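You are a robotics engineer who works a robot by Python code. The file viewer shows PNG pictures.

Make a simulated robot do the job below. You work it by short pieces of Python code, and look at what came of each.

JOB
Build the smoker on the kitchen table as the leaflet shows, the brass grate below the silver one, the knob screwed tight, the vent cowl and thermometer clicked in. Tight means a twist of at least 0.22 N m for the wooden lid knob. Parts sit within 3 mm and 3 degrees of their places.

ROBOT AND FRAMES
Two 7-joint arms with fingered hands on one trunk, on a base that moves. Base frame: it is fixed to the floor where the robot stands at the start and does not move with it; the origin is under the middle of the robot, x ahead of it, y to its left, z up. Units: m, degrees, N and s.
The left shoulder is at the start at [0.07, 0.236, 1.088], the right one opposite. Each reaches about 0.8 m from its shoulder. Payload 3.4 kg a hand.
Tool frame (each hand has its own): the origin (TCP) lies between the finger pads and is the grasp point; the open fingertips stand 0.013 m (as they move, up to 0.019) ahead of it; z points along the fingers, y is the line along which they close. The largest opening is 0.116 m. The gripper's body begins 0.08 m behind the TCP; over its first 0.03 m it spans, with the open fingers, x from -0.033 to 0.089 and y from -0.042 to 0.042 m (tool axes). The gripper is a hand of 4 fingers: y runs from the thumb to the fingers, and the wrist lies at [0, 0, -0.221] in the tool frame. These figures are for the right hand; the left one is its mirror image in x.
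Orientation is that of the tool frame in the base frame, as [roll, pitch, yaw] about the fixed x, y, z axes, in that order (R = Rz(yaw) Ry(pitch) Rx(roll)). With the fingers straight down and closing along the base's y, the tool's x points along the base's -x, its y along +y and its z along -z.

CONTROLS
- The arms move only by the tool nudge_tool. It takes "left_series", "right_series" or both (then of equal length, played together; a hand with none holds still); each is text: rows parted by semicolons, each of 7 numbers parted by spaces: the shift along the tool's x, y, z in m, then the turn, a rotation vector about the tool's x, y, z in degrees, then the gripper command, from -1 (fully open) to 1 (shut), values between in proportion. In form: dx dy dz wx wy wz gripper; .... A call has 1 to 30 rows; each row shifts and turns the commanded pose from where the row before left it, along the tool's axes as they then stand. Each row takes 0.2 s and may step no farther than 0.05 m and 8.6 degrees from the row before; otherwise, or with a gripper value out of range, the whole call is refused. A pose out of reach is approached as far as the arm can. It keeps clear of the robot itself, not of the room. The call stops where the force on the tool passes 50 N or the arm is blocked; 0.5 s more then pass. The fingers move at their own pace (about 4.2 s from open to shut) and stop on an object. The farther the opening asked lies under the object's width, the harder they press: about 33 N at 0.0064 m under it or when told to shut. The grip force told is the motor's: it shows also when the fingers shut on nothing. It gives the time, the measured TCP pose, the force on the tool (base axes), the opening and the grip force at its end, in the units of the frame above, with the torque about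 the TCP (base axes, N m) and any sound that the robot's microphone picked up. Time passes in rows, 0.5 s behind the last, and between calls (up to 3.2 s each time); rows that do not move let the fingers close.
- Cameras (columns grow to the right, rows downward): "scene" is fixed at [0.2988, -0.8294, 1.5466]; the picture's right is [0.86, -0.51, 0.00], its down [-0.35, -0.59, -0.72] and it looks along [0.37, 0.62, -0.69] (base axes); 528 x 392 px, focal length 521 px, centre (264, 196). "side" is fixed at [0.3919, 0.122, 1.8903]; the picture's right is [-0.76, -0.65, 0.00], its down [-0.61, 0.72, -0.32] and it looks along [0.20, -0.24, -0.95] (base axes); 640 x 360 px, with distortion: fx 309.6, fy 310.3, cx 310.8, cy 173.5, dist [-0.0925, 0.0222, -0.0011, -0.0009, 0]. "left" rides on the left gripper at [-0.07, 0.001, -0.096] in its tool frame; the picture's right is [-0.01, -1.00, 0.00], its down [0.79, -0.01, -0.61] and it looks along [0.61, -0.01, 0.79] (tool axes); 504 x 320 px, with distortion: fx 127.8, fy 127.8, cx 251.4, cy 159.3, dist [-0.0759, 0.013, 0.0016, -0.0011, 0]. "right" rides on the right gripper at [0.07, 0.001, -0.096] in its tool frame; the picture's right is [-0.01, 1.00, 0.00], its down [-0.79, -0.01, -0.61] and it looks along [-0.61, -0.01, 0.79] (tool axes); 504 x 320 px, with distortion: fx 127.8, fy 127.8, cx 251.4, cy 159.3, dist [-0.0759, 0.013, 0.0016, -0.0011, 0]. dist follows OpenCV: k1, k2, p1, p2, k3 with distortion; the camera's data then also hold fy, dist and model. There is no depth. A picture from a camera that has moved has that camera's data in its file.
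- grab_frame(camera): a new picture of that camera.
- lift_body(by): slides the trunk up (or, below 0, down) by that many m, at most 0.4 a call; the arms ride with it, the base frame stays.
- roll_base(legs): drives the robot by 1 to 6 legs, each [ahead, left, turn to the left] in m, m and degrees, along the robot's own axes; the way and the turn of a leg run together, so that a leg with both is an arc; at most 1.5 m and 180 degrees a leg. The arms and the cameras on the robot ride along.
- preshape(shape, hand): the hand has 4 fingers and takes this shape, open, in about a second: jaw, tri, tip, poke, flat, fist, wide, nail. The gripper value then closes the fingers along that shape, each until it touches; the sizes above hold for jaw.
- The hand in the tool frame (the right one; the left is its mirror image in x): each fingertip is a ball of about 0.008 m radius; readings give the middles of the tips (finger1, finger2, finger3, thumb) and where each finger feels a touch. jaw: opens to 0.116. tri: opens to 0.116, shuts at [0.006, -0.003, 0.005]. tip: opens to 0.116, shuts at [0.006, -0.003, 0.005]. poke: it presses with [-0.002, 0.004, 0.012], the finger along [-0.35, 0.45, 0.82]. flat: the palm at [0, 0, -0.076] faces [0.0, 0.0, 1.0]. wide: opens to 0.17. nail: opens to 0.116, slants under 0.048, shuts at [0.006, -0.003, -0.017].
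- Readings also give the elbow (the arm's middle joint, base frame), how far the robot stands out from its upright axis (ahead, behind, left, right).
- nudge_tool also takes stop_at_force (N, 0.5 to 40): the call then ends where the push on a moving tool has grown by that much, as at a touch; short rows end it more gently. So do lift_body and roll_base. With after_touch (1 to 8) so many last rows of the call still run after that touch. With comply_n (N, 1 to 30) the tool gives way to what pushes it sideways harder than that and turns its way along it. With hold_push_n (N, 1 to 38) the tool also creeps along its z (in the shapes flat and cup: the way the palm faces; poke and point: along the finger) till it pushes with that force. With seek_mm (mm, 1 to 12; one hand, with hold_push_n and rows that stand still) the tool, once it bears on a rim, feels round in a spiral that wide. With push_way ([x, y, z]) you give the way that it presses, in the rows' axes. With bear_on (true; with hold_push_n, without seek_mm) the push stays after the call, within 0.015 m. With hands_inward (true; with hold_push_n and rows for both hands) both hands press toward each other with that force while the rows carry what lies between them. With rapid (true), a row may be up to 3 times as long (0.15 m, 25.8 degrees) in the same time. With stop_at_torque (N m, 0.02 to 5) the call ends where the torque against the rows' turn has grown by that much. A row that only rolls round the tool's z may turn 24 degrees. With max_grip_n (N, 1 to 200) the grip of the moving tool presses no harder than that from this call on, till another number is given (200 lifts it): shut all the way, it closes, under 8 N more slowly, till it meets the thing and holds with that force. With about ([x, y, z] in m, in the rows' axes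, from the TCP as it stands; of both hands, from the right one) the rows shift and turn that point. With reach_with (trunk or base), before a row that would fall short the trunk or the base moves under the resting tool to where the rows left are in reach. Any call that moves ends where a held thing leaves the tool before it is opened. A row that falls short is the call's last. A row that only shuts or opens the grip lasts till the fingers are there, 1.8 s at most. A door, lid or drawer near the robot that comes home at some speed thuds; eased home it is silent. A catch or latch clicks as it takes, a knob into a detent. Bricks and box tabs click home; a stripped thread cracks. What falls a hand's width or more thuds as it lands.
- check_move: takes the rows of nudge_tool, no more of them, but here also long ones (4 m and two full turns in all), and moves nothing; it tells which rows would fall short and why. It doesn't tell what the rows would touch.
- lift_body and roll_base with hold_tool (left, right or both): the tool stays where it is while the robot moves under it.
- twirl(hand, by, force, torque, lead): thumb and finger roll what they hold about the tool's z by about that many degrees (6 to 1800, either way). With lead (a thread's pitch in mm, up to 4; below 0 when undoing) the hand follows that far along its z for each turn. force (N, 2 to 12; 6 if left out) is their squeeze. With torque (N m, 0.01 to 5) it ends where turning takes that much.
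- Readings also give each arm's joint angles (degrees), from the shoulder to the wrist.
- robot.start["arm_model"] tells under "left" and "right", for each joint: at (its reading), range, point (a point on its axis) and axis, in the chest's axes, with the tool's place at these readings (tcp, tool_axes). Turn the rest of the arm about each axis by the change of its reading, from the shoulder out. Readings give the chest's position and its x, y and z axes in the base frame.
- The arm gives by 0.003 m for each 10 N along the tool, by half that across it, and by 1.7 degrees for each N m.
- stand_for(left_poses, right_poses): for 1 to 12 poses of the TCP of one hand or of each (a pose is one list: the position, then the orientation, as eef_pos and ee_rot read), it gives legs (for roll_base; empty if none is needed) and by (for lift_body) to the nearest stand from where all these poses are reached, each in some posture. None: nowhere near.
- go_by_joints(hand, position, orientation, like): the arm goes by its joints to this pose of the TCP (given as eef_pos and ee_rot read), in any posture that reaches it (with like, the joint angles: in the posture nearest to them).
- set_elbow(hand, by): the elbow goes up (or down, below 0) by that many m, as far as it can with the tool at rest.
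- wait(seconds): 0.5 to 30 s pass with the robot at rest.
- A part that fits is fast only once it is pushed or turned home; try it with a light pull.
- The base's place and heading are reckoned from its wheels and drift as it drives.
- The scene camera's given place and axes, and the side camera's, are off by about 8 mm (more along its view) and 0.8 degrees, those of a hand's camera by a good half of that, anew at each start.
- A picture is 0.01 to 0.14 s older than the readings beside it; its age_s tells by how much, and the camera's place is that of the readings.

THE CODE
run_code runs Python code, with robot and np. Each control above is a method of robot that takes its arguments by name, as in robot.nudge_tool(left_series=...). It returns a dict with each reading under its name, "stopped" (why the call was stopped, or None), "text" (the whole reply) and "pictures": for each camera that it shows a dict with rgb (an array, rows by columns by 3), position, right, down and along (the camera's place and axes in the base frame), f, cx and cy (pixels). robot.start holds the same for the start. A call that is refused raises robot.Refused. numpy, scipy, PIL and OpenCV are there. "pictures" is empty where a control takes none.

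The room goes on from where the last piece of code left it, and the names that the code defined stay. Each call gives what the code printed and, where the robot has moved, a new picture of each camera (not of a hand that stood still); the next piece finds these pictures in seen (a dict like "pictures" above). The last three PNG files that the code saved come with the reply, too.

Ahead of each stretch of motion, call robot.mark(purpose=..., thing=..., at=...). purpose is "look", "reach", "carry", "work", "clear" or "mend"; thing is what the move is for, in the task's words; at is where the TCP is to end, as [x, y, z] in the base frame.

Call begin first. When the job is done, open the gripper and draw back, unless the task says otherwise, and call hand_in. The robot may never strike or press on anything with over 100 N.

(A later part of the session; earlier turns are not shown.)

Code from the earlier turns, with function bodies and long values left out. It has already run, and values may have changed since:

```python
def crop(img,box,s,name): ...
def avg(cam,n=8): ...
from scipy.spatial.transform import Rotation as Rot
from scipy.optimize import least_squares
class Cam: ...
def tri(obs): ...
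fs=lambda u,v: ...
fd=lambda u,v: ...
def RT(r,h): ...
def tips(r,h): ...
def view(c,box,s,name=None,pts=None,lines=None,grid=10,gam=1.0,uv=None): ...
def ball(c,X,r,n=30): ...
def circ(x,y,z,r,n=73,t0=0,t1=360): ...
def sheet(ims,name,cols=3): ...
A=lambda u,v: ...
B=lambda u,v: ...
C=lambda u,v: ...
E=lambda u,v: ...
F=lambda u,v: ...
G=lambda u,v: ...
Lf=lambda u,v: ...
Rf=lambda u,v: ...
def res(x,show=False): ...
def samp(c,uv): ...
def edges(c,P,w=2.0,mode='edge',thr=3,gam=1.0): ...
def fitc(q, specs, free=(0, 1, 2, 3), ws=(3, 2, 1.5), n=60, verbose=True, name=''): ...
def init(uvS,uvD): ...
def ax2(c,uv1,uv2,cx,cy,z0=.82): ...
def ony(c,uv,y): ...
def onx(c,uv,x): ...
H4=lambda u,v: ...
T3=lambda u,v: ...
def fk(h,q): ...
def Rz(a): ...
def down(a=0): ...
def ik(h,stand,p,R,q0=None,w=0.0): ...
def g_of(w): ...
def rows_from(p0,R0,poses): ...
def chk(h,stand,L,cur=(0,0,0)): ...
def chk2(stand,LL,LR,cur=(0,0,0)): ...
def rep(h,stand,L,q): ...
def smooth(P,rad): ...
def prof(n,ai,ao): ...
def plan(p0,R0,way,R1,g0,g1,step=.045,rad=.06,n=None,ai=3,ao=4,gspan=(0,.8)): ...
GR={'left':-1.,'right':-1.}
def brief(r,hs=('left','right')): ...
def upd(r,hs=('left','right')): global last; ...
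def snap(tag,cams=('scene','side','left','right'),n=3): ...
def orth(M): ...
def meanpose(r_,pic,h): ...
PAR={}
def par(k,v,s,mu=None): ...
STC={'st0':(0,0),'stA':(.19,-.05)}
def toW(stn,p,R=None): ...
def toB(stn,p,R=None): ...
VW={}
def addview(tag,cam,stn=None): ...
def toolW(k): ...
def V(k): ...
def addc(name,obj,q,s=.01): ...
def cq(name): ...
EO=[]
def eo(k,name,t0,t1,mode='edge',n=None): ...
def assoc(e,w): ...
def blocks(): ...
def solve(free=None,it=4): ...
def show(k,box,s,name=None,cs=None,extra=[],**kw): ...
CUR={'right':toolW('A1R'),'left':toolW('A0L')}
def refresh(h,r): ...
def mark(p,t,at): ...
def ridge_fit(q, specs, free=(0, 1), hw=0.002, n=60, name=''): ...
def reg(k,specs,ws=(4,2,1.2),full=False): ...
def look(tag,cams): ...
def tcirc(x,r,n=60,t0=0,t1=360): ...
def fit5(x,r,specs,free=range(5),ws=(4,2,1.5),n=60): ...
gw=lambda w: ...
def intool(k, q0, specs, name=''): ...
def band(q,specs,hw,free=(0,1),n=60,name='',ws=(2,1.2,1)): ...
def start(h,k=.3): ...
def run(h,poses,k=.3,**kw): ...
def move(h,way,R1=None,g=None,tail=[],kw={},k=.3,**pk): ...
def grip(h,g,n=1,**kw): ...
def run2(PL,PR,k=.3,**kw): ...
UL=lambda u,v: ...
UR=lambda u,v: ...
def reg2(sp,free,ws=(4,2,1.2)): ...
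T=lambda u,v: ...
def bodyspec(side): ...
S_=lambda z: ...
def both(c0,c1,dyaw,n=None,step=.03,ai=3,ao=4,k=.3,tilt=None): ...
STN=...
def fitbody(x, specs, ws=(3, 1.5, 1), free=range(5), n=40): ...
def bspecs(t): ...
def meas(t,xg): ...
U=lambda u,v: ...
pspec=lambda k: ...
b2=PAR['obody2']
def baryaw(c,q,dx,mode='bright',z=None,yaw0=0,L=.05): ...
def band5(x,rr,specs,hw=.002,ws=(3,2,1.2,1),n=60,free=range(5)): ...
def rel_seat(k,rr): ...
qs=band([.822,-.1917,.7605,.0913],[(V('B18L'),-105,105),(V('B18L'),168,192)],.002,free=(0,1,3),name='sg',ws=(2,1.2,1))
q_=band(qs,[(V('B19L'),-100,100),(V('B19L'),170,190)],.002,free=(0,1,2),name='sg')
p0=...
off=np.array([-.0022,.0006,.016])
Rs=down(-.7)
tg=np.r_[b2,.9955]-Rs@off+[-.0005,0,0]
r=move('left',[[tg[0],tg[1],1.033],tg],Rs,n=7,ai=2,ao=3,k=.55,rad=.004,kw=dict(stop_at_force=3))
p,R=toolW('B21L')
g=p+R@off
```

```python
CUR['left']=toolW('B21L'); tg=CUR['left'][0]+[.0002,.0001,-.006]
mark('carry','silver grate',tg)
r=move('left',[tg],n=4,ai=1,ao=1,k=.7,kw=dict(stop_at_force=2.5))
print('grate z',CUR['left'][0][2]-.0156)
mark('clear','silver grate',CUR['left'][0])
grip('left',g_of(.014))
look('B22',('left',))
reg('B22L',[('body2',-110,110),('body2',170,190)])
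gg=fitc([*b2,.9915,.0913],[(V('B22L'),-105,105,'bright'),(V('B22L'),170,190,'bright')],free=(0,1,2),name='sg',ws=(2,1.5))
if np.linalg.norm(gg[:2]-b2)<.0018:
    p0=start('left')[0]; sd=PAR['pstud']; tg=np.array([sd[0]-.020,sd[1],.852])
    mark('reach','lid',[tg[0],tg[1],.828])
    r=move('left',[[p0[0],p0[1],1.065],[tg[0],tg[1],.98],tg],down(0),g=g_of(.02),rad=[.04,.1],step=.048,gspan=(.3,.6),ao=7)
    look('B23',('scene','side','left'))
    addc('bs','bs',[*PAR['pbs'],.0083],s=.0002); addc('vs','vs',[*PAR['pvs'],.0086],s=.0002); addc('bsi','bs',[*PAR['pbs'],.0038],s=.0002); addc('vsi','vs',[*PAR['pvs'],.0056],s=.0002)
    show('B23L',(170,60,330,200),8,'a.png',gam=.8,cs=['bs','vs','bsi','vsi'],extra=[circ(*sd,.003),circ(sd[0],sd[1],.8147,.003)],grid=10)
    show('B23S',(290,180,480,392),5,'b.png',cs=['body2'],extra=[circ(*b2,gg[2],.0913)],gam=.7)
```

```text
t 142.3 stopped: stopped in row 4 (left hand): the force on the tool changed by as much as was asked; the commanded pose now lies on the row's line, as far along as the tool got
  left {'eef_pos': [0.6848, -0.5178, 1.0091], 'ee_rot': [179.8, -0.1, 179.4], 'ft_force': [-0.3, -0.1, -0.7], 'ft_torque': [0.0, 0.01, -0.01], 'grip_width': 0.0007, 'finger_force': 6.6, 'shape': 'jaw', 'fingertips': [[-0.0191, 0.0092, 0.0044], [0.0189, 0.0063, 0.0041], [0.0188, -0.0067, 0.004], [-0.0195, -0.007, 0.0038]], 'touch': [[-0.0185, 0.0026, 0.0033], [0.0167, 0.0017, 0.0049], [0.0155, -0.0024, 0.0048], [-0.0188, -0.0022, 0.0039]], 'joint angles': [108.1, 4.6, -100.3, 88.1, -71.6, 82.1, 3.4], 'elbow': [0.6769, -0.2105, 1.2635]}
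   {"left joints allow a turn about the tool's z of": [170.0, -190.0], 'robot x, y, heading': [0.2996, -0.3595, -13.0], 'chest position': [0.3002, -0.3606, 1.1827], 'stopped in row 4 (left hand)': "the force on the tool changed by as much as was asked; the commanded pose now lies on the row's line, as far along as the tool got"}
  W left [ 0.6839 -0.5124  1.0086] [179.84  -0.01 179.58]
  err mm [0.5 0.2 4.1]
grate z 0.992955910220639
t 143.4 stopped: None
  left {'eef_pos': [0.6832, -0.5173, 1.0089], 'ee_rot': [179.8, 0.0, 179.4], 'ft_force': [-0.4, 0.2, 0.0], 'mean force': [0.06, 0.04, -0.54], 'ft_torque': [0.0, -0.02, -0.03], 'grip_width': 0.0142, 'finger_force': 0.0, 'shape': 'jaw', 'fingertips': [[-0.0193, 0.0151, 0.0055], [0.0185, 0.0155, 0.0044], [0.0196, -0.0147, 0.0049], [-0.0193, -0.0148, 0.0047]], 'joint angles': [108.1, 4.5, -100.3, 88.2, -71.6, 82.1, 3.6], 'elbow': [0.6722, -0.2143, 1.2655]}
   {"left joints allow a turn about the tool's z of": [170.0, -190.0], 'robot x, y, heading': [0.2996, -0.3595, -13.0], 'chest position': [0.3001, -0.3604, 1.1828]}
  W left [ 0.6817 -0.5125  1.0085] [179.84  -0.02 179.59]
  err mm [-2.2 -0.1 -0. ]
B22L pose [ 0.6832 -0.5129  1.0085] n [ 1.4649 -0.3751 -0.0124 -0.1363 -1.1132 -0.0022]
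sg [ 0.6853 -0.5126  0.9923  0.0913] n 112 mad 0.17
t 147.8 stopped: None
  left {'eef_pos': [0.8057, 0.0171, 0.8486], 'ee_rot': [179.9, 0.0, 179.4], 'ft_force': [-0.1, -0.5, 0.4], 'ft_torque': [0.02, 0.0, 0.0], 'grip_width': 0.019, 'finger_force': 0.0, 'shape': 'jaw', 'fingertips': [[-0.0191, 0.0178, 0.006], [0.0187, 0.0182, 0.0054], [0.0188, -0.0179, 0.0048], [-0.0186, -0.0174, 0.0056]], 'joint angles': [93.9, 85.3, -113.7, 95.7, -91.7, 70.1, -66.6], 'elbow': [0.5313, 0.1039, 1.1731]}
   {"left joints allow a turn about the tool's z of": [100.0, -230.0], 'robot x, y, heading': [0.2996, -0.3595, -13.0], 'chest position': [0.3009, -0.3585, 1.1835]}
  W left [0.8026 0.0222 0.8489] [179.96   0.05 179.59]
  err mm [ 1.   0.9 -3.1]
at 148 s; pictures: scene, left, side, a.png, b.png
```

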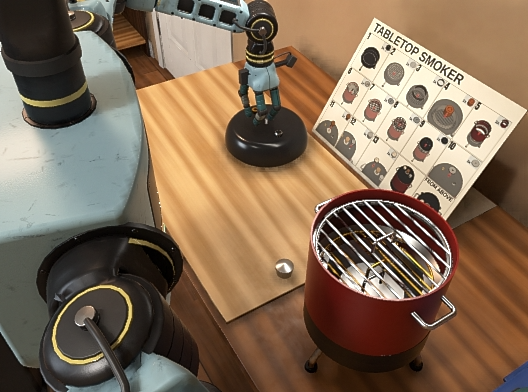

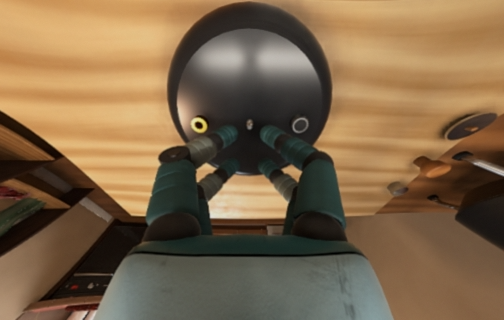

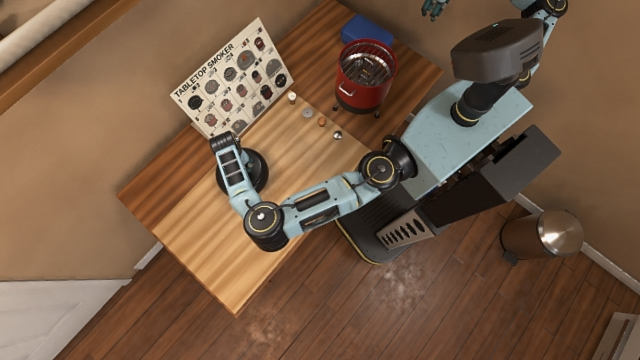

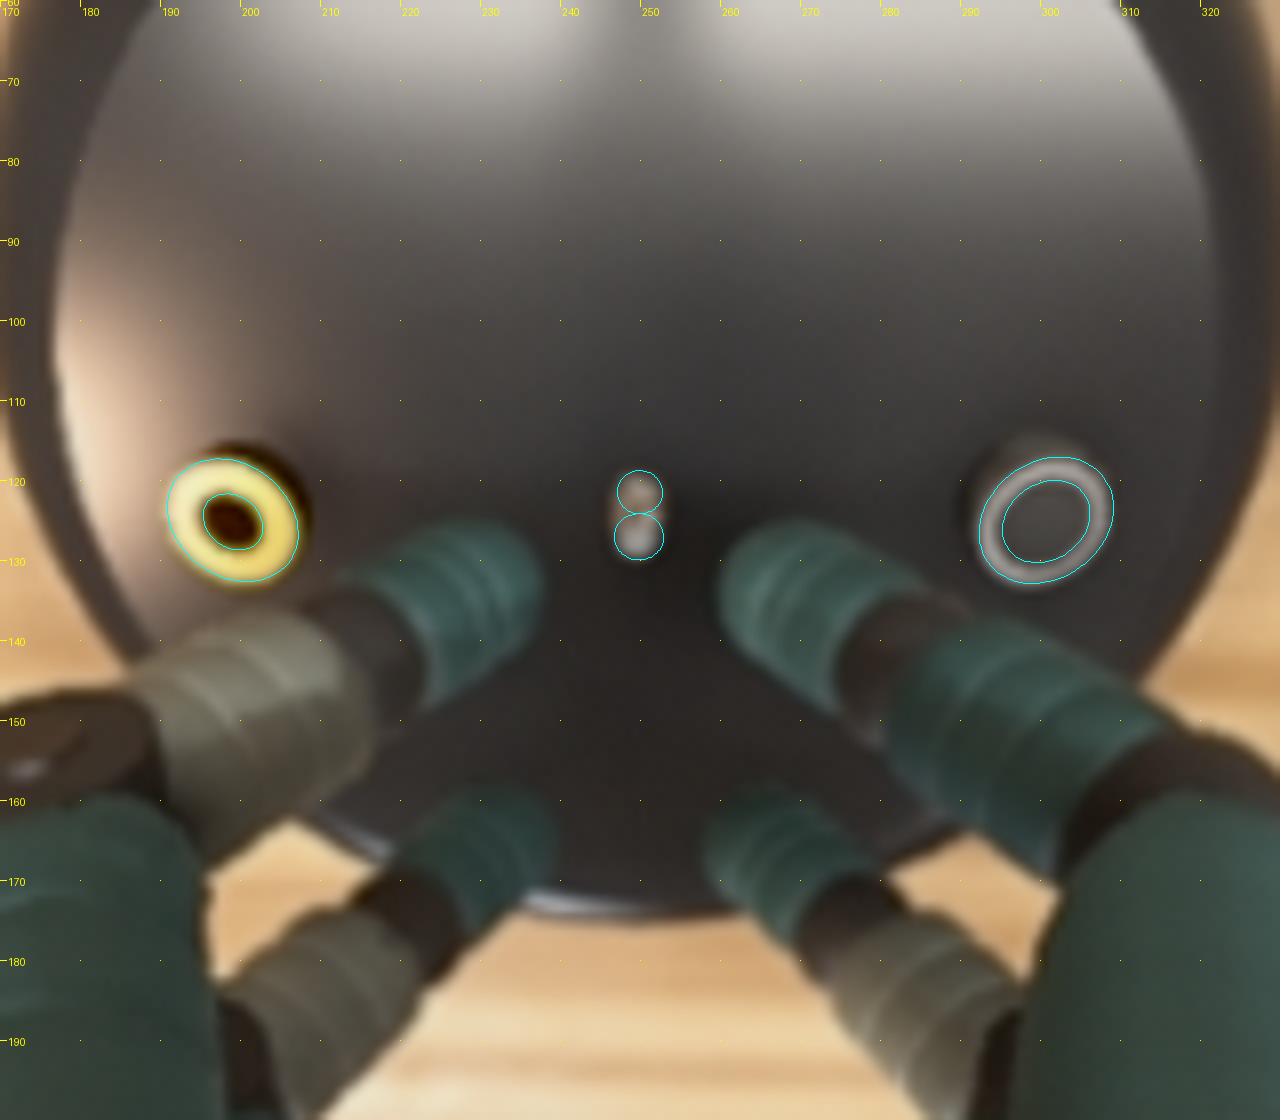

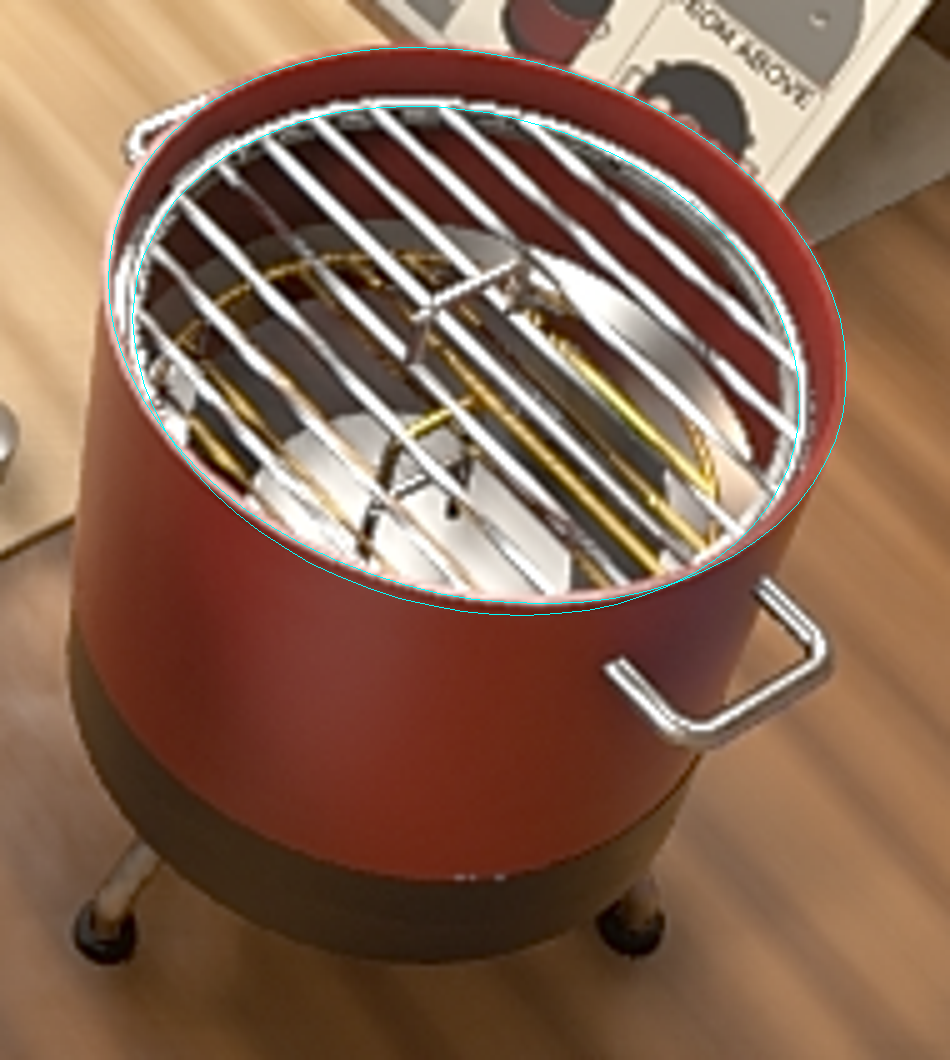

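```python
LS=[('bs',0,360,'edge',30),('bsi',0,360,'edge',20),('vs',0,360,'edge',30),('vsi',0,360,'edge',30)]
reg('B23L',LS+[('lid',-50,50)],ws=(1.5,1))
lt=fitc([*PAR['olid'],.8147,.074],[(V('B23L'),-70,100,'edge'),(V('A16L'),0,110,'edge'),(V('A16L'),250,330,'edge'),(V('A16R'),260,330,'edge')],free=(2,3),ws=(5,3,1.5,1),name='lid flat')
CUR['left']=toolW('B23L'); lc=(PAR['obs']+PAR['ovs'])/2
tg=np.array([lc[0]-.020,lc[1],.8275])
r=move('left',[tg],down(0),g=g_of(.016),n=5,k=.5,kw=dict(stop_at_force=2.5))
look('B24',('left','scene'))
reg('B24L',LS+[('lid',-40,40)],ws=(2,1.2,1)); print(lc-toolW('B24L')[0][:2])
sheet([show('B24L',(170,80,330,200),6,gam=.6,extra=[circ(*sd,.003),circ(sd[0],sd[1],.8147,.003),circ(*lt)]),view(V('B24S'),(235,85,295,145),12,gam=.6,grid=0)],'a.png')
```

```text
B23L pose [0.8028 0.0219 0.849 ] n [ 0.2757 -0.2353  0.124   0.2418 -0.1194  0.5843]
lid flat [0.8213 0.0214 0.8152 0.075 ] n 217 mad 0.2
t 149.8 stopped: stopped in row 5 (left hand): the force on the tool changed by as much as was asked; the commanded pose now lies on the row's line, as far along as the tool got
  left {'eef_pos': [0.8037, 0.0175, 0.8304], 'ee_rot': [-180.0, -0.2, 179.9], 'ft_force': [-0.8, 0.0, 0.5], 'ft_torque': [0.0, 0.03, -0.02], 'grip_width': 0.016, 'finger_force': 0.0, 'shape': 'jaw', 'fingertips': [[-0.0191, 0.0163, 0.0045], [0.0195, 0.016, 0.0051], [0.0199, -0.0156, 0.0056], [-0.0184, -0.0167, 0.0052]], 'joint angles': [91.4, 84.0, -114.6, 94.5, -91.7, 66.9, -65.9], 'elbow': [0.5351, 0.1019, 1.1738]}
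   {"left joints allow a turn about the tool's z of": [100.0, -230.0], 'robot x, y, heading': [0.2996, -0.3595, -13.0], 'chest position': [0.3009, -0.3584, 1.1835], 'stopped in row 5 (left hand)': "the force on the tool changed by as much as was asked; the commanded pose now lies on the row's line, as far along as the tool got"}
  W left [0.8008 0.0222 0.8299] [-179.96   -0.14 -179.89]
  err mm [-0.5  1.   2.4]
B24L pose [0.8011 0.0215 0.8297] n [ 0.3333 -0.6729 -0.2452  0.3198  0.1739  0.3937]
[ 0.0202 -0.0003]
at 150 s; pictures: scene, left, side, a.png
```

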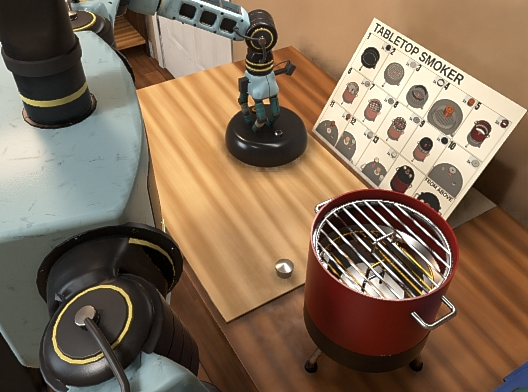

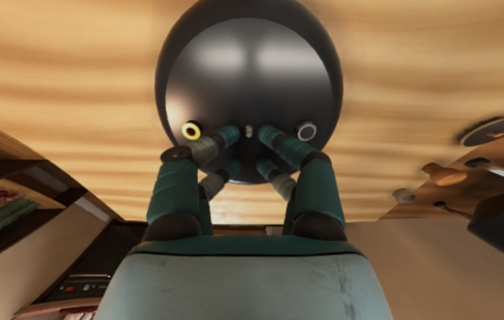

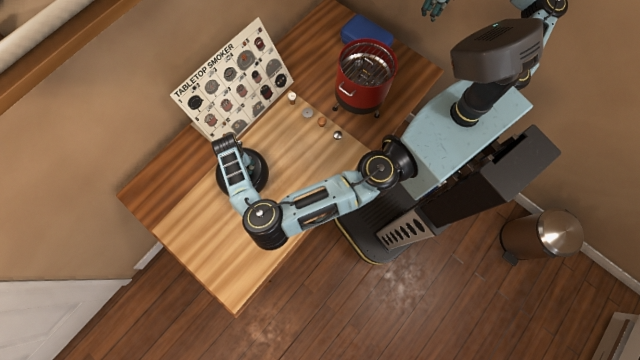

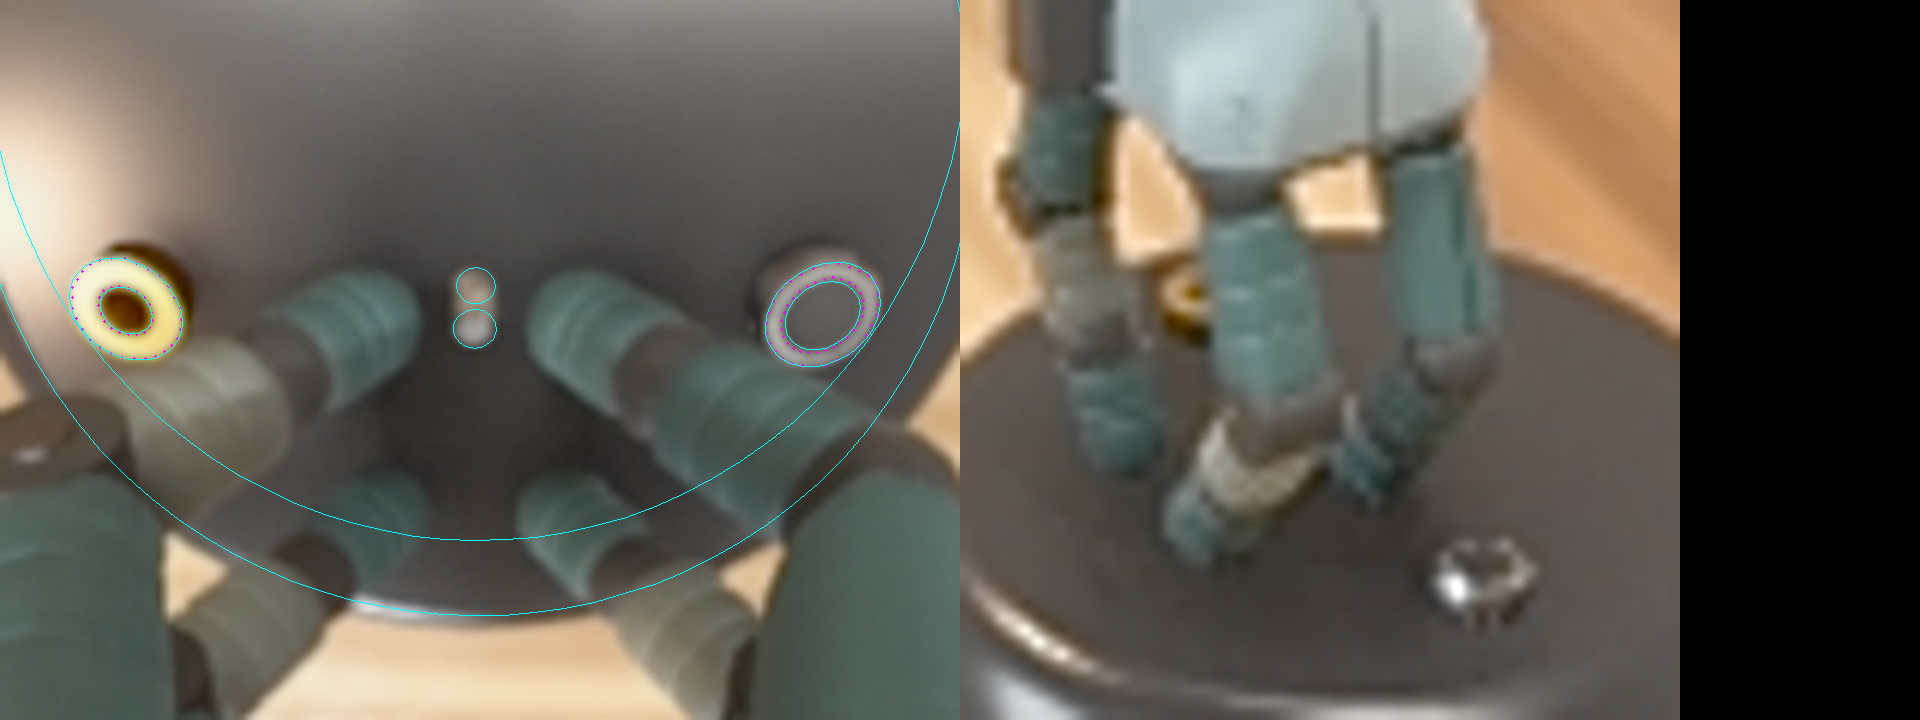

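```python
CUR['left']=toolW('B24L'); tg=CUR['left'][0]+[0,0,-.0009]
r=move('left',[tg],n=1,tail=[1.,1.,1.,1.],kw=dict(max_grip_n=26))
def lidfit(k,x0,ws=(3,2,1.2,1),extra=[]):
    # x: centre at the sockets' top plane, rotvec
    F_=[((0,.052,0),.0083,0,360),((0,.052,0),.0038,0,360),((0,-.052,0),.0086,0,360),((0,-.052,0),.0056,0,360),((0,0,lt[2]-.8229),lt[3],-70,70)]
    sp=[(k,f) for f in F_]+extra; x=np.array(x0,float)
    P=lambda x,f:circ(*f[0],f[1],30,f[2],f[3])@Rot.from_rotvec(x[3:]).as_matrix().T+x[:3]
    for w in ws:
        D=[edges(V(kk),P(x,f),w,thr=1.5) for kk,f in sp]
        fn=lambda y:np.concatenate([((V(kk).proj(P(y,f))-e)*nn).sum(1)[ok] for (kk,f),(e,nn,ok) in zip(sp,D)]+[y[3:5]*10])
        o=least_squares(fn,x,loss='cauchy',f_scale=.4,x_scale=.001); x=o.x
    print('lid',x[:3],np.round(np.degrees(x[3:]),2),len(o.fun),round(np.median(abs(o.fun)),2))
    if VW[k]['kind'] in('left','right'):
        p,R=toolW(k); print('   in tool',R.T@(x[:3]-p))
    return x,[P(x,f) for kk,f in sp]
look('B25',('left',))
x,LL_=lidfit('B25L',[*lc,.8229,0,0,0],ws=(1.5,1.2,1))
if r['stopped'] is None and r.get('left_touch',[None])[0] and r['left_touch'][3]:
    mark('carry','lid',[b2[0]-.02,b2[1],1.073])
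    p0=start('left')[0]; r=move('left',[p0+[0,0,.02]],n=4,ao=1.5)
    look('B26',('left','scene'))
    x,LL_=lidfit('B26L',x+np.r_[toolW('B26L')[0]-toolW('B25L')[0],0,0,0])
    sheet([view(V('B26L'),(140,0,360,200),4,gam=.6,lines=LL_,grid=0),view(V('B26S'),(215,75,315,175),8,gam=.6,grid=0)],'a.png')
```

```text
t 152.4 stopped: None
  left {'eef_pos': [0.8042, 0.0158, 0.8287], 'ee_rot': [-180.0, -0.2, 180.0], 'ft_force': [-0.2, 0.8, -0.2], 'mean force': [-0.95, 0.14, 0.01], 'ft_torque': [0.02, -0.01, 0.04], 'grip_width': 0.0018, 'finger_force': 11.6, 'shape': 'jaw', 'fingertips': [[-0.0198, 0.0078, 0.0037], [0.0192, 0.0051, 0.003], [0.018, -0.0048, 0.0032], [-0.0192, -0.0069, 0.0044]], 'touch': [[-0.0202, 0.0022, 0.005], None, None, [-0.0198, -0.0024, 0.0033]], 'joint angles': [91.3, 83.7, -114.6, 94.3, -91.7, 66.8, -65.7], 'elbow': [0.5397, 0.1034, 1.172]}
   {"left joints allow a turn about the tool's z of": [100.0, -230.0], 'robot x, y, heading': [0.2996, -0.3595, -13.0], 'chest position': [0.3009, -0.3581, 1.1835]}
  W left [0.801  0.0211 0.8285] [-179.98   -0.19 -179.79]
  err mm [-0.1 -0.4 -0.3]
lid [0.8216 0.0213 0.8223] [-0.25  0.39  0.36] 152 0.2
   in tool [-0.0206  0.0001  0.0062]
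t 153.7 stopped: stopped in row 4 (left hand): the held thing left the tool; the commanded pose is now the measured one
  left {'eef_pos': [0.8065, 0.0142, 0.8463], 'ee_rot': [-180.0, -0.2, 179.9], 'ft_force': [0.3, -0.5, -0.9], 'ft_torque': [-0.02, -0.03, 0.0], 'grip_width': 0.0012, 'finger_force': 25.8, 'shape': 'jaw', 'fingertips': [[-0.0195, 0.0039, 0.0033], [0.0192, 0.0051, 0.003], [0.018, -0.0048, 0.0032], [-0.0182, -0.0033, 0.0023]], 'joint angles': [92.7, 84.8, -112.8, 95.5, -91.7, 70.0, -65.7], 'elbow': [0.5326, 0.1057, 1.1756]}
   {"left joints allow a turn about the tool's z of": [100.0, -230.0], 'robot x, y, heading': [0.2996, -0.3596, -13.0], 'chest position': [0.3011, -0.3585, 1.1835], 'stopped in row 4 (left hand)': 'the held thing left the tool; the commanded pose is now the measured one'}
  W left [0.8036 0.0196 0.8466] [-179.97   -0.13 -179.88]
  err mm [ 2.6 -1.7 -2.1]
lid [0.8261 0.0208 0.8422] [-2.17  7.3   0.95] 49 0.35
   in tool [-0.0225  0.0011  0.0043]
at 154 s; pictures: scene, left, side, a.png
```

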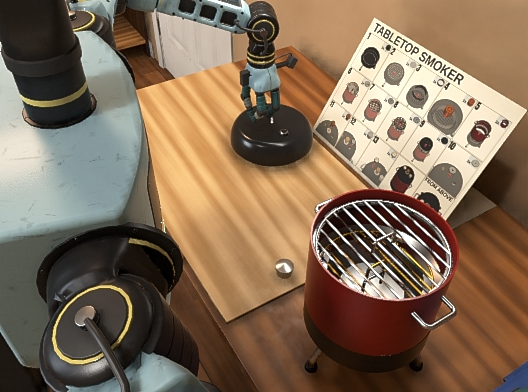

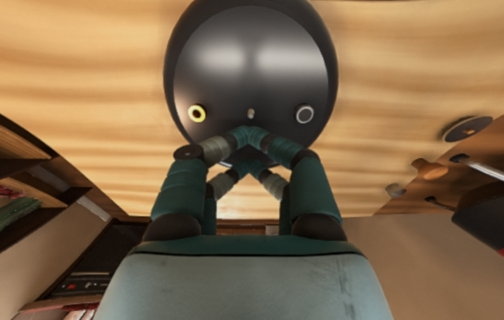

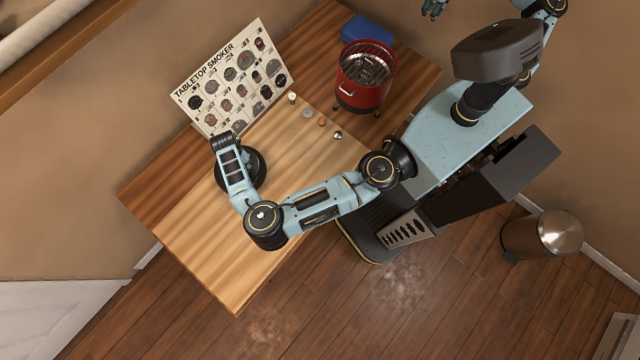

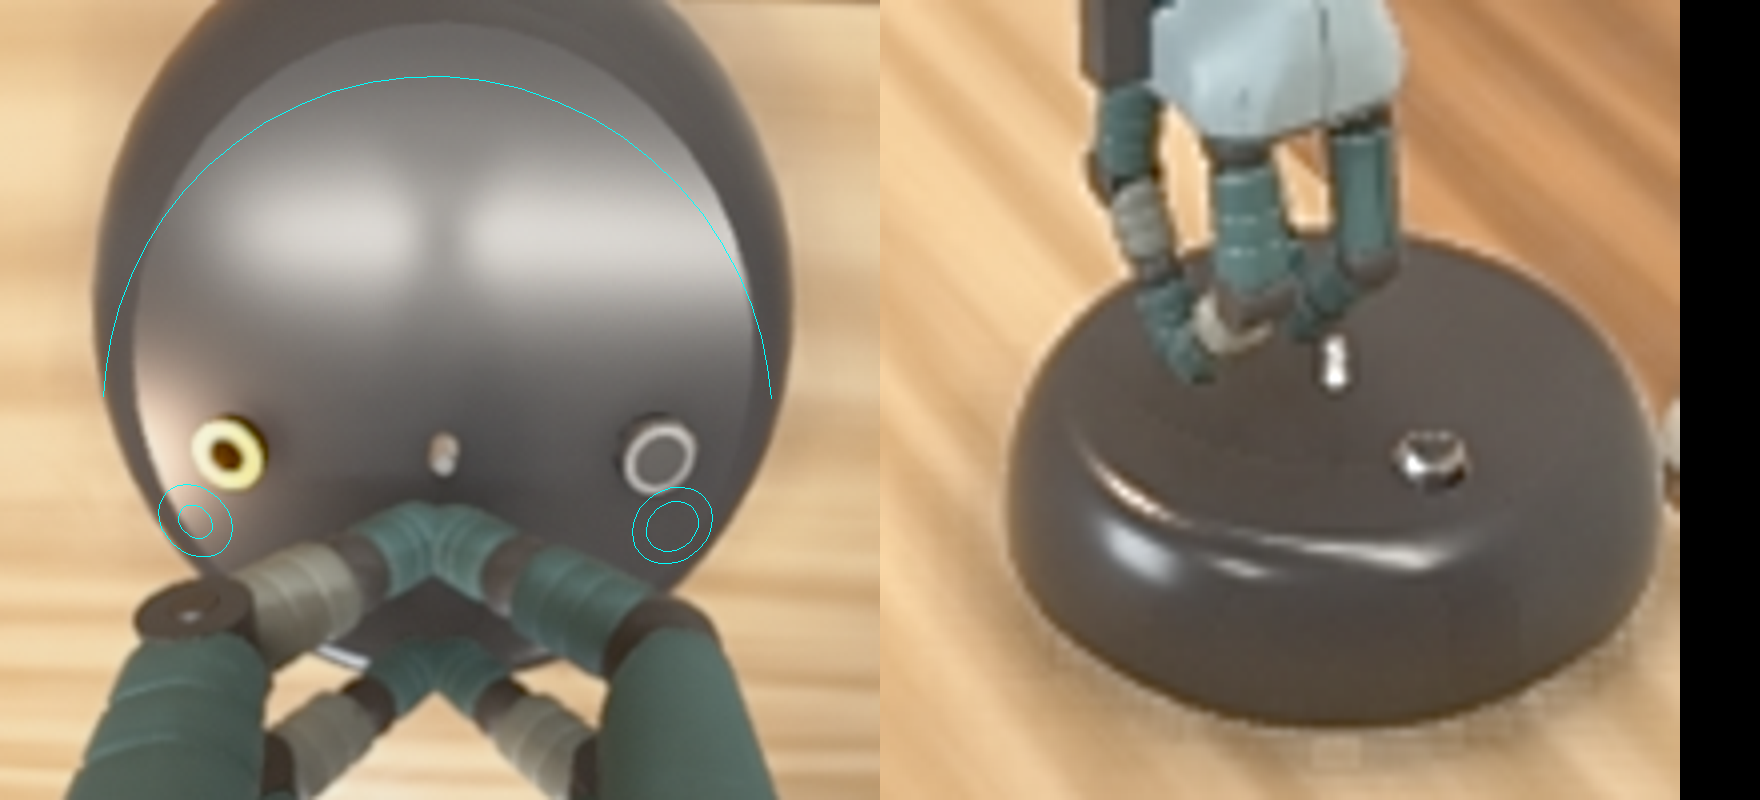

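```python
c=V('B26L'); a,b=c.onz(np.array([140+228/4,454/4]),.8229),c.onz(np.array([140+660/4,458/4]),.8229)
x,LL_=lidfit('B26L',[*((a+b)/2),0,0,np.arctan2(b[0]-a[0],a[1]-b[1])],ws=(2,1.2,1))
xl=x.copy()
mark('mend','lid',[x[0]-.007,x[1],.829])
r=upd(robot.preshape(shape='tri',hand='left'),('left',)); GR['left']=-1
r=move('left',[[x[0]-.007,x[1],.848]],down(0),g=g_of(.016),n=3,gspan=(0,.3),tail=[g_of(.016)]*2)
look('B27',('left','scene'))
sheet([view(V('B27L'),(140,40,360,240),4,gam=.6,grid=0),view(V('B27S'),(225,75,305,155),10,gam=.6,grid=0)],'a.png')
```

```text
lid [0.834  0.018  0.8223] [-0.37  0.38  0.35] 152 0.19
   in tool [-0.0304 -0.0017  0.0242]
t 154.6 stopped: None
  left {'eef_pos': [0.8062, 0.0141, 0.8463], 'ee_rot': [-180.0, -0.2, 179.9], 'ft_force': [-0.2, -0.4, -0.1], 'ft_torque': [-0.01, 0.0, -0.02], 'grip_width': 0.1161, 'finger_force': 0.0, 'shape': 'tri', 'fingertips': [[-0.0189, 0.063, 0.0074], [0.0196, 0.0636, 0.0072], [0.0191, -0.0636, 0.0063], [-0.0176, -0.0648, 0.0066]], 'joint angles': [92.7, 84.8, -112.8, 95.5, -91.7, 70.0, -65.7], 'elbow': [0.5326, 0.1057, 1.1756]}
   {'robot x, y, heading': [0.2996, -0.3595, -13.0], 'chest position': [0.3009, -0.3585, 1.1835]}
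t 156.3 stopped: None
  left {'eef_pos': [0.8294, 0.0144, 0.8476], 'ee_rot': [-180.0, -0.2, 179.9], 'ft_force': [0.1, 0.1, -0.7], 'mean force': [0.23, -0.08, -0.15], 'ft_torque': [-0.04, 0.04, -0.01], 'grip_width': 0.019, 'finger_force': 5.7, 'shape': 'tri', 'fingertips': [[-0.0196, 0.0183, 0.0058], [0.0193, 0.0179, 0.0047], [0.0188, -0.0197, 0.0047], [-0.0184, -0.0168, 0.0041]], 'joint angles': [91.9, 80.2, -112.0, 89.3, -89.4, 69.9, -67.7], 'elbow': [0.5536, 0.0965, 1.1756]}
   {"left joints allow a turn about the tool's z of": [100.0, -240.0], 'robot x, y, heading': [0.2996, -0.3595, -13.0], 'chest position': [0.301, -0.3585, 1.1835]}
  W left [0.827  0.0191 0.8474] [ 179.98   -0.12 -179.89]
  err mm [ 0.   1.1 -0.6]
at 156 s; pictures: scene, left, side, a.png
```

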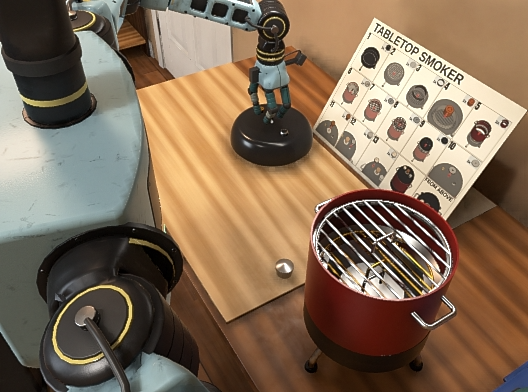

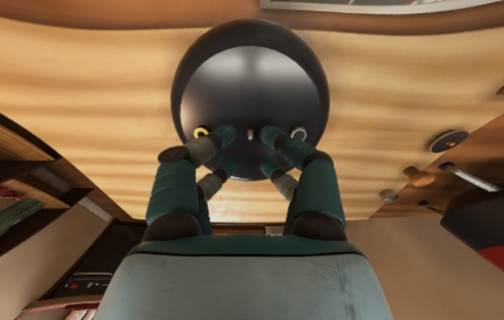

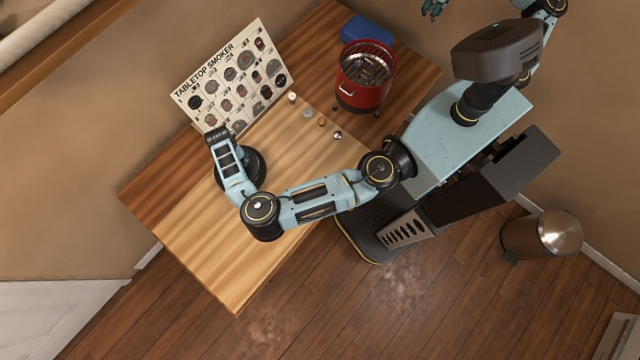

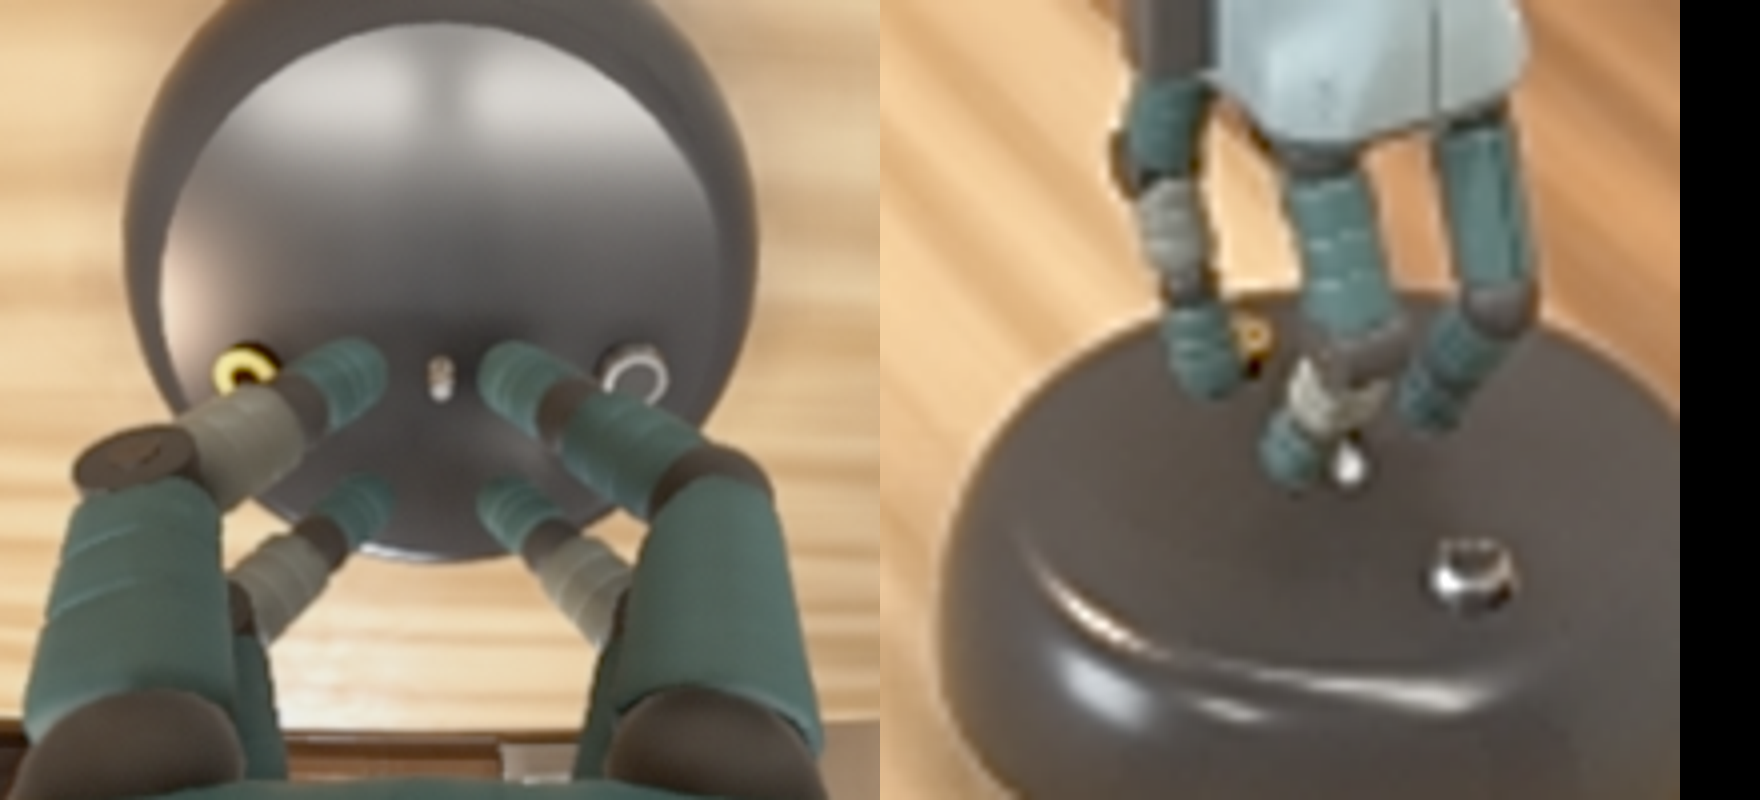

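```python
l0=np.array([.8213,.0214])
def dark(c,P):
    v=samp(c,c.proj(P)); return (v[...,0]-v[...,2])<0.5*0+45
for z in np.arange(.764,.817,.004):
    out=[]
    for k,t0,t1 in [('0S',0,360),('B18L',200,345),('C1R',-90,90),('A16R',60,330)]:
        rs_=np.arange(.07,.11,.0005); fr=[dark(V(k),circ(*l0,z,rr,120,t0,t1)).mean() for rr in rs_]
        i=np.argmax(np.array(fr)<min(fr[0],1)-.04); out.append(rs_[i])
    print(round(z,3),np.round(out,4))
sheet([view(V('B18L'),(0,10,180,220),4,grid=0,gam=.6,lines=[circ(*l0,z,rr) for z,rr in[(.765,.0995),(.78,.0995),(.8152,.075)]]),view(V('0S'),(215,95,315,175),9,grid=0,gam=.6,lines=[circ(*l0,z,rr) for z,rr in[(.765,.0995),(.78,.0995)]])],'a.png')
```

```text
0.764 [0.096  0.0965 0.098  0.073 ]
0.768 [0.0965 0.0965 0.098  0.0715]
0.772 [0.0965 0.0965 0.0985 0.081 ]
0.776 [0.0965 0.0945 0.0985 0.0785]
0.78 [0.096  0.0925 0.0985 0.0755]
0.784 [0.0955 0.0905 0.098  0.073 ]
0.788 [0.0945 0.0885 0.097  0.098 ]
0.792 [0.094 0.086 0.096 0.097]
0.796 [0.0925 0.084  0.094  0.0955]
0.8 [0.0785 0.0815 0.092  0.094 ]
0.804 [0.0885 0.079  0.0895 0.0915]
0.808 [0.0855 0.077  0.086  0.0885]
0.812 [0.082  0.079  0.0815 0.0855]
0.816 [0.077  0.075  0.0765 0.082 ]
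at 156 s; pictures: a.png
```

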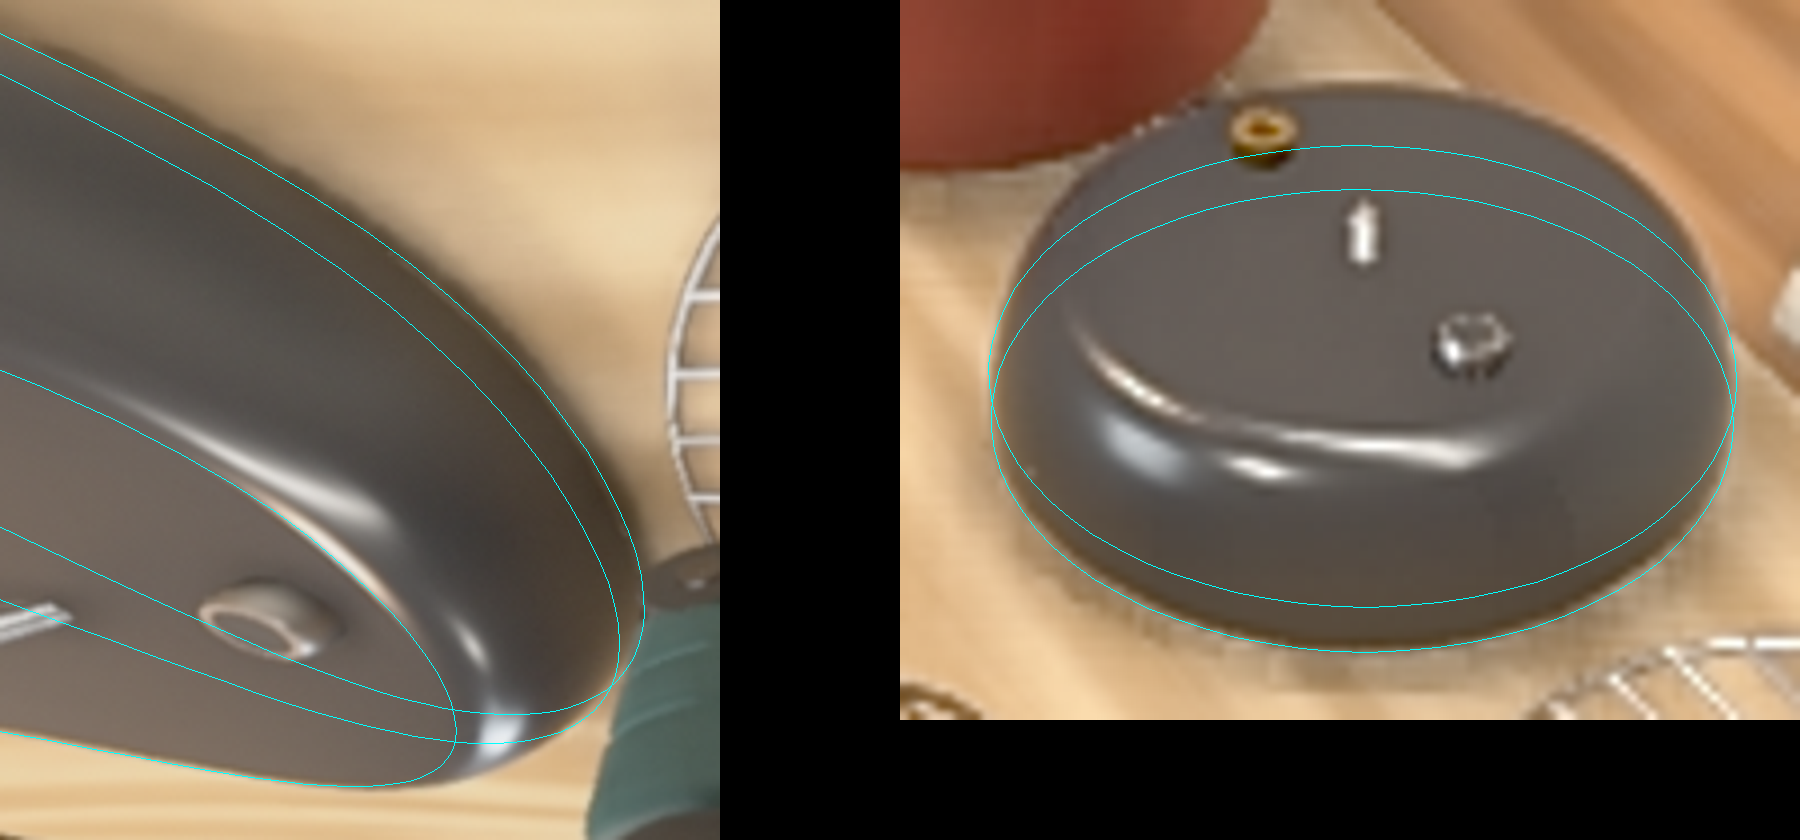

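```python
sD=np.array([.31,-.07,0]); b0=np.array([.2996,-.3595,0])
mapB=lambda p:toW(STN,b0+Rz(-13)@(toB(STN,p)-sD))
tL=mapB([xl[0],xl[1]+.135,.87]); tR=mapB([xl[0],xl[1]-.135,1.06]); print(tL,tR)
pl,Rl=start('left'); pr,Rr=start('right')
PR=plan(pr,Rr,[pr+(tR-pr)*.35+[0,0,.015],tR],down(77),GR['right'],gw(.04),gspan=(0,.5))
PL=plan(pl,Rl,[pl+[0,-.005,.025],tL],down(77),GR['left'],g_of(.04),n=len(PR),gspan=(.2,.7),rad=.02)
t=robot.check_move(left_series=rows_from(pl,Rl,PL),right_series=rows_from(pr,Rr,PR))['text']; print(len(PL),t)
cur=(.2996,-.3595,-13)
chk2((.31,-.07,0,1.1835),[('',(xl[0],xl[1]+.135,.87),90),('',(xl[0],xl[1]+.12,.779),90),('',(xl[0],xl[1]+.12,1.0),90)],[('',(xl[0],xl[1]-.135,1.06),90),('',(xl[0],xl[1]-.12,.779),90),('',(xl[0],xl[1]-.12,1.0),90)],cur)
chk2((.2996,-.3595,-13,1.1835),[('',(.685,-.39,1.06),90),('',(.685,-.39,1.02),90)],[('',(.685,-.633,1.06),90),('',(.685,-.633,1.02),90)],cur)
if t.startswith('every'):
    mark('mend','lid',[xl[0],xl[1]+.12,.779])
    r=run2(PL,PR)
    if r['stopped'] is None:
        r=upd(robot.roll_base(legs=[[-.0225,.292,13]]))
        par('stD',PAR['stB'],[.005,.005,.01],PAR['stB']); STC['stD']=(.3,-.35); STN='stD'; TG={'left':None,'right':None}
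        look('D0',('scene','side','left','right'))
        LLid=lambda x:[circ(0,y_,z_,r_)@Rot.from_rotvec(x[3:]).as_matrix().T+x[:3] for y_,z_,r_ in[(.052,0,.0083),(-.052,0,.0086),(0,-.0077,.075),(0,-.0575,.0995)]]
        xl[2]=.8229; xl[3:5]=0
        sheet([show(k,(0,0,504,240),2.8,gam=.7,cs=['washer','cowl','thermo'],extra=LLid(xl)) for k in('D0L','D0R')],'a.png',1)
```

```text
[ 0.8603 -0.2605  0.87  ] [ 0.7995 -0.5236  1.06  ]
16 every row is in reach
left fingertips at the last pose, as now bent (base frame): [[0.848, -0.243, 0.866], [0.84, -0.28, 0.866], [0.876, -0.288, 0.866], [0.882, -0.252, 0.867]]
right fingertips at the last pose, as now bent (base frame): [[0.782, -0.543, 1.056], [0.791, -0.506, 1.056], [0.822, -0.513, 1.056], [0.813, -0.549, 1.056]]
every row is in reach
left fingertips at the last pose, as now bent (base frame): [[0.843, -0.253, 0.996], [0.834, -0.29, 0.996], [0.87, -0.299, 0.996], [0.877, -0.262, 0.997]]
right fingertips at the last pose, as now bent (base frame): [[0.784, -0.523, 0.996], [0.793, -0.486, 0.996], [0.824, -0.493, 0.996], [0.816, -0.529, 0.996]]
every row is in reach
left fingertips at the last pose, as now bent (base frame): [[0.666, -0.372, 1.016], [0.666, -0.41, 1.016], [0.703, -0.41, 1.016], [0.701, -0.373, 1.017]]
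right fingertips at the last pose, as now bent (base frame): [[0.67, -0.652, 1.016], [0.67, -0.614, 1.016], [0.702, -0.614, 1.016], [0.702, -0.651, 1.016]]
t 160.0 stopped: None
  left {'eef_pos': [0.8601, -0.2663, 0.8718], 'ee_rot': [179.7, 0.0, -103.4], 'ft_force': [-0.1, 0.0, 0.8], 'ft_torque': [-0.01, -0.01, 0.0], 'grip_width': 0.039, 'finger_force': 0.1, 'shape': 'tri', 'fingertips': [[-0.0191, 0.0281, 0.0054], [0.0194, 0.0282, 0.0046], [0.0192, -0.0283, 0.0043], [-0.0179, -0.0274, 0.0052]], 'joint angles': [90.4, 41.9, -106.3, 85.5, -88.4, 74.2, 43.4], 'elbow': [0.6728, -0.0377, 1.178]}
  right {'eef_pos': [0.8016, -0.5282, 1.0606], 'ee_rot': [179.8, 0.1, -103.3], 'ft_force': [0.1, -0.7, 0.9], 'ft_torque': [0.0, -0.01, 0.0], 'grip_width': 0.041, 'finger_force': 0.0, 'shape': 'wide', 'fingertips': [[0.019, 0.0282, 0.0038], [-0.0187, 0.0277, 0.0049], [-0.0188, -0.0277, 0.0038], [0.0181, -0.0284, 0.0043]], 'joint angles': [105.5, 16.1, -94.5, 71.6, -75.7, 94.4, 55.5], 'elbow': [0.5549, -0.7115, 1.2557]}
   {"left joints allow a turn about the tool's z of": [210.0, -130.0], "right joints allow a turn about the tool's z of": [120.0, -220.0], 'robot x, y, heading': [0.2996, -0.3595, -13.0], 'chest position': [0.3034, -0.359, 1.1831]}
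  W left [ 0.859  -0.2611  0.8717] [ 179.69    0.09 -103.21]
  err mm [-1.3 -0.6  1.7]
  W right [ 0.8012 -0.5236  1.0608] [ 179.77    0.08 -103.16]
  err mm [1.6 0.  0.8]
t 162.6 stopped: None
  left {'eef_pos': [0.84, 0.1528, 0.87], 'ee_rot': [179.8, -0.1, -90.7], 'ft_force': [0.5, -0.4, -0.2], 'ft_torque': [0.0, -0.02, 0.0], 'grip_width': 0.039, 'finger_force': 0.0, 'shape': 'tri', 'fingertips': [[-0.0191, 0.0281, 0.0054], [0.0194, 0.0282, 0.0046], [0.0192, -0.0283, 0.0043], [-0.0179, -0.0274, 0.0052]], 'joint angles': [90.3, 41.8, -106.3, 85.3, -88.4, 74.1, 43.2], 'elbow': [0.6087, 0.3332, 1.1789]}
  right {'eef_pos': [0.8388, -0.1168, 1.0615], 'ee_rot': [179.9, -0.1, -90.7], 'ft_force': [0.3, 0.0, -0.1], 'ft_torque': [0.0, -0.01, -0.01], 'grip_width': 0.041, 'finger_force': 0.0, 'shape': 'wide', 'fingertips': [[0.019, 0.0282, 0.0038], [-0.0187, 0.0277, 0.0049], [-0.0188, -0.0277, 0.0038], [0.0181, -0.0284, 0.0043]], 'joint angles': [105.5, 16.1, -94.5, 71.7, -75.8, 94.5, 55.5], 'elbow': [0.6378, -0.3482, 1.2555]}
   {'robot x, y, heading': [0.3105, -0.0604, -0.7], 'chest position': [0.3149, -0.0601, 1.1831]}
at 163 s; pictures: scene, right, left, side, a.png
```

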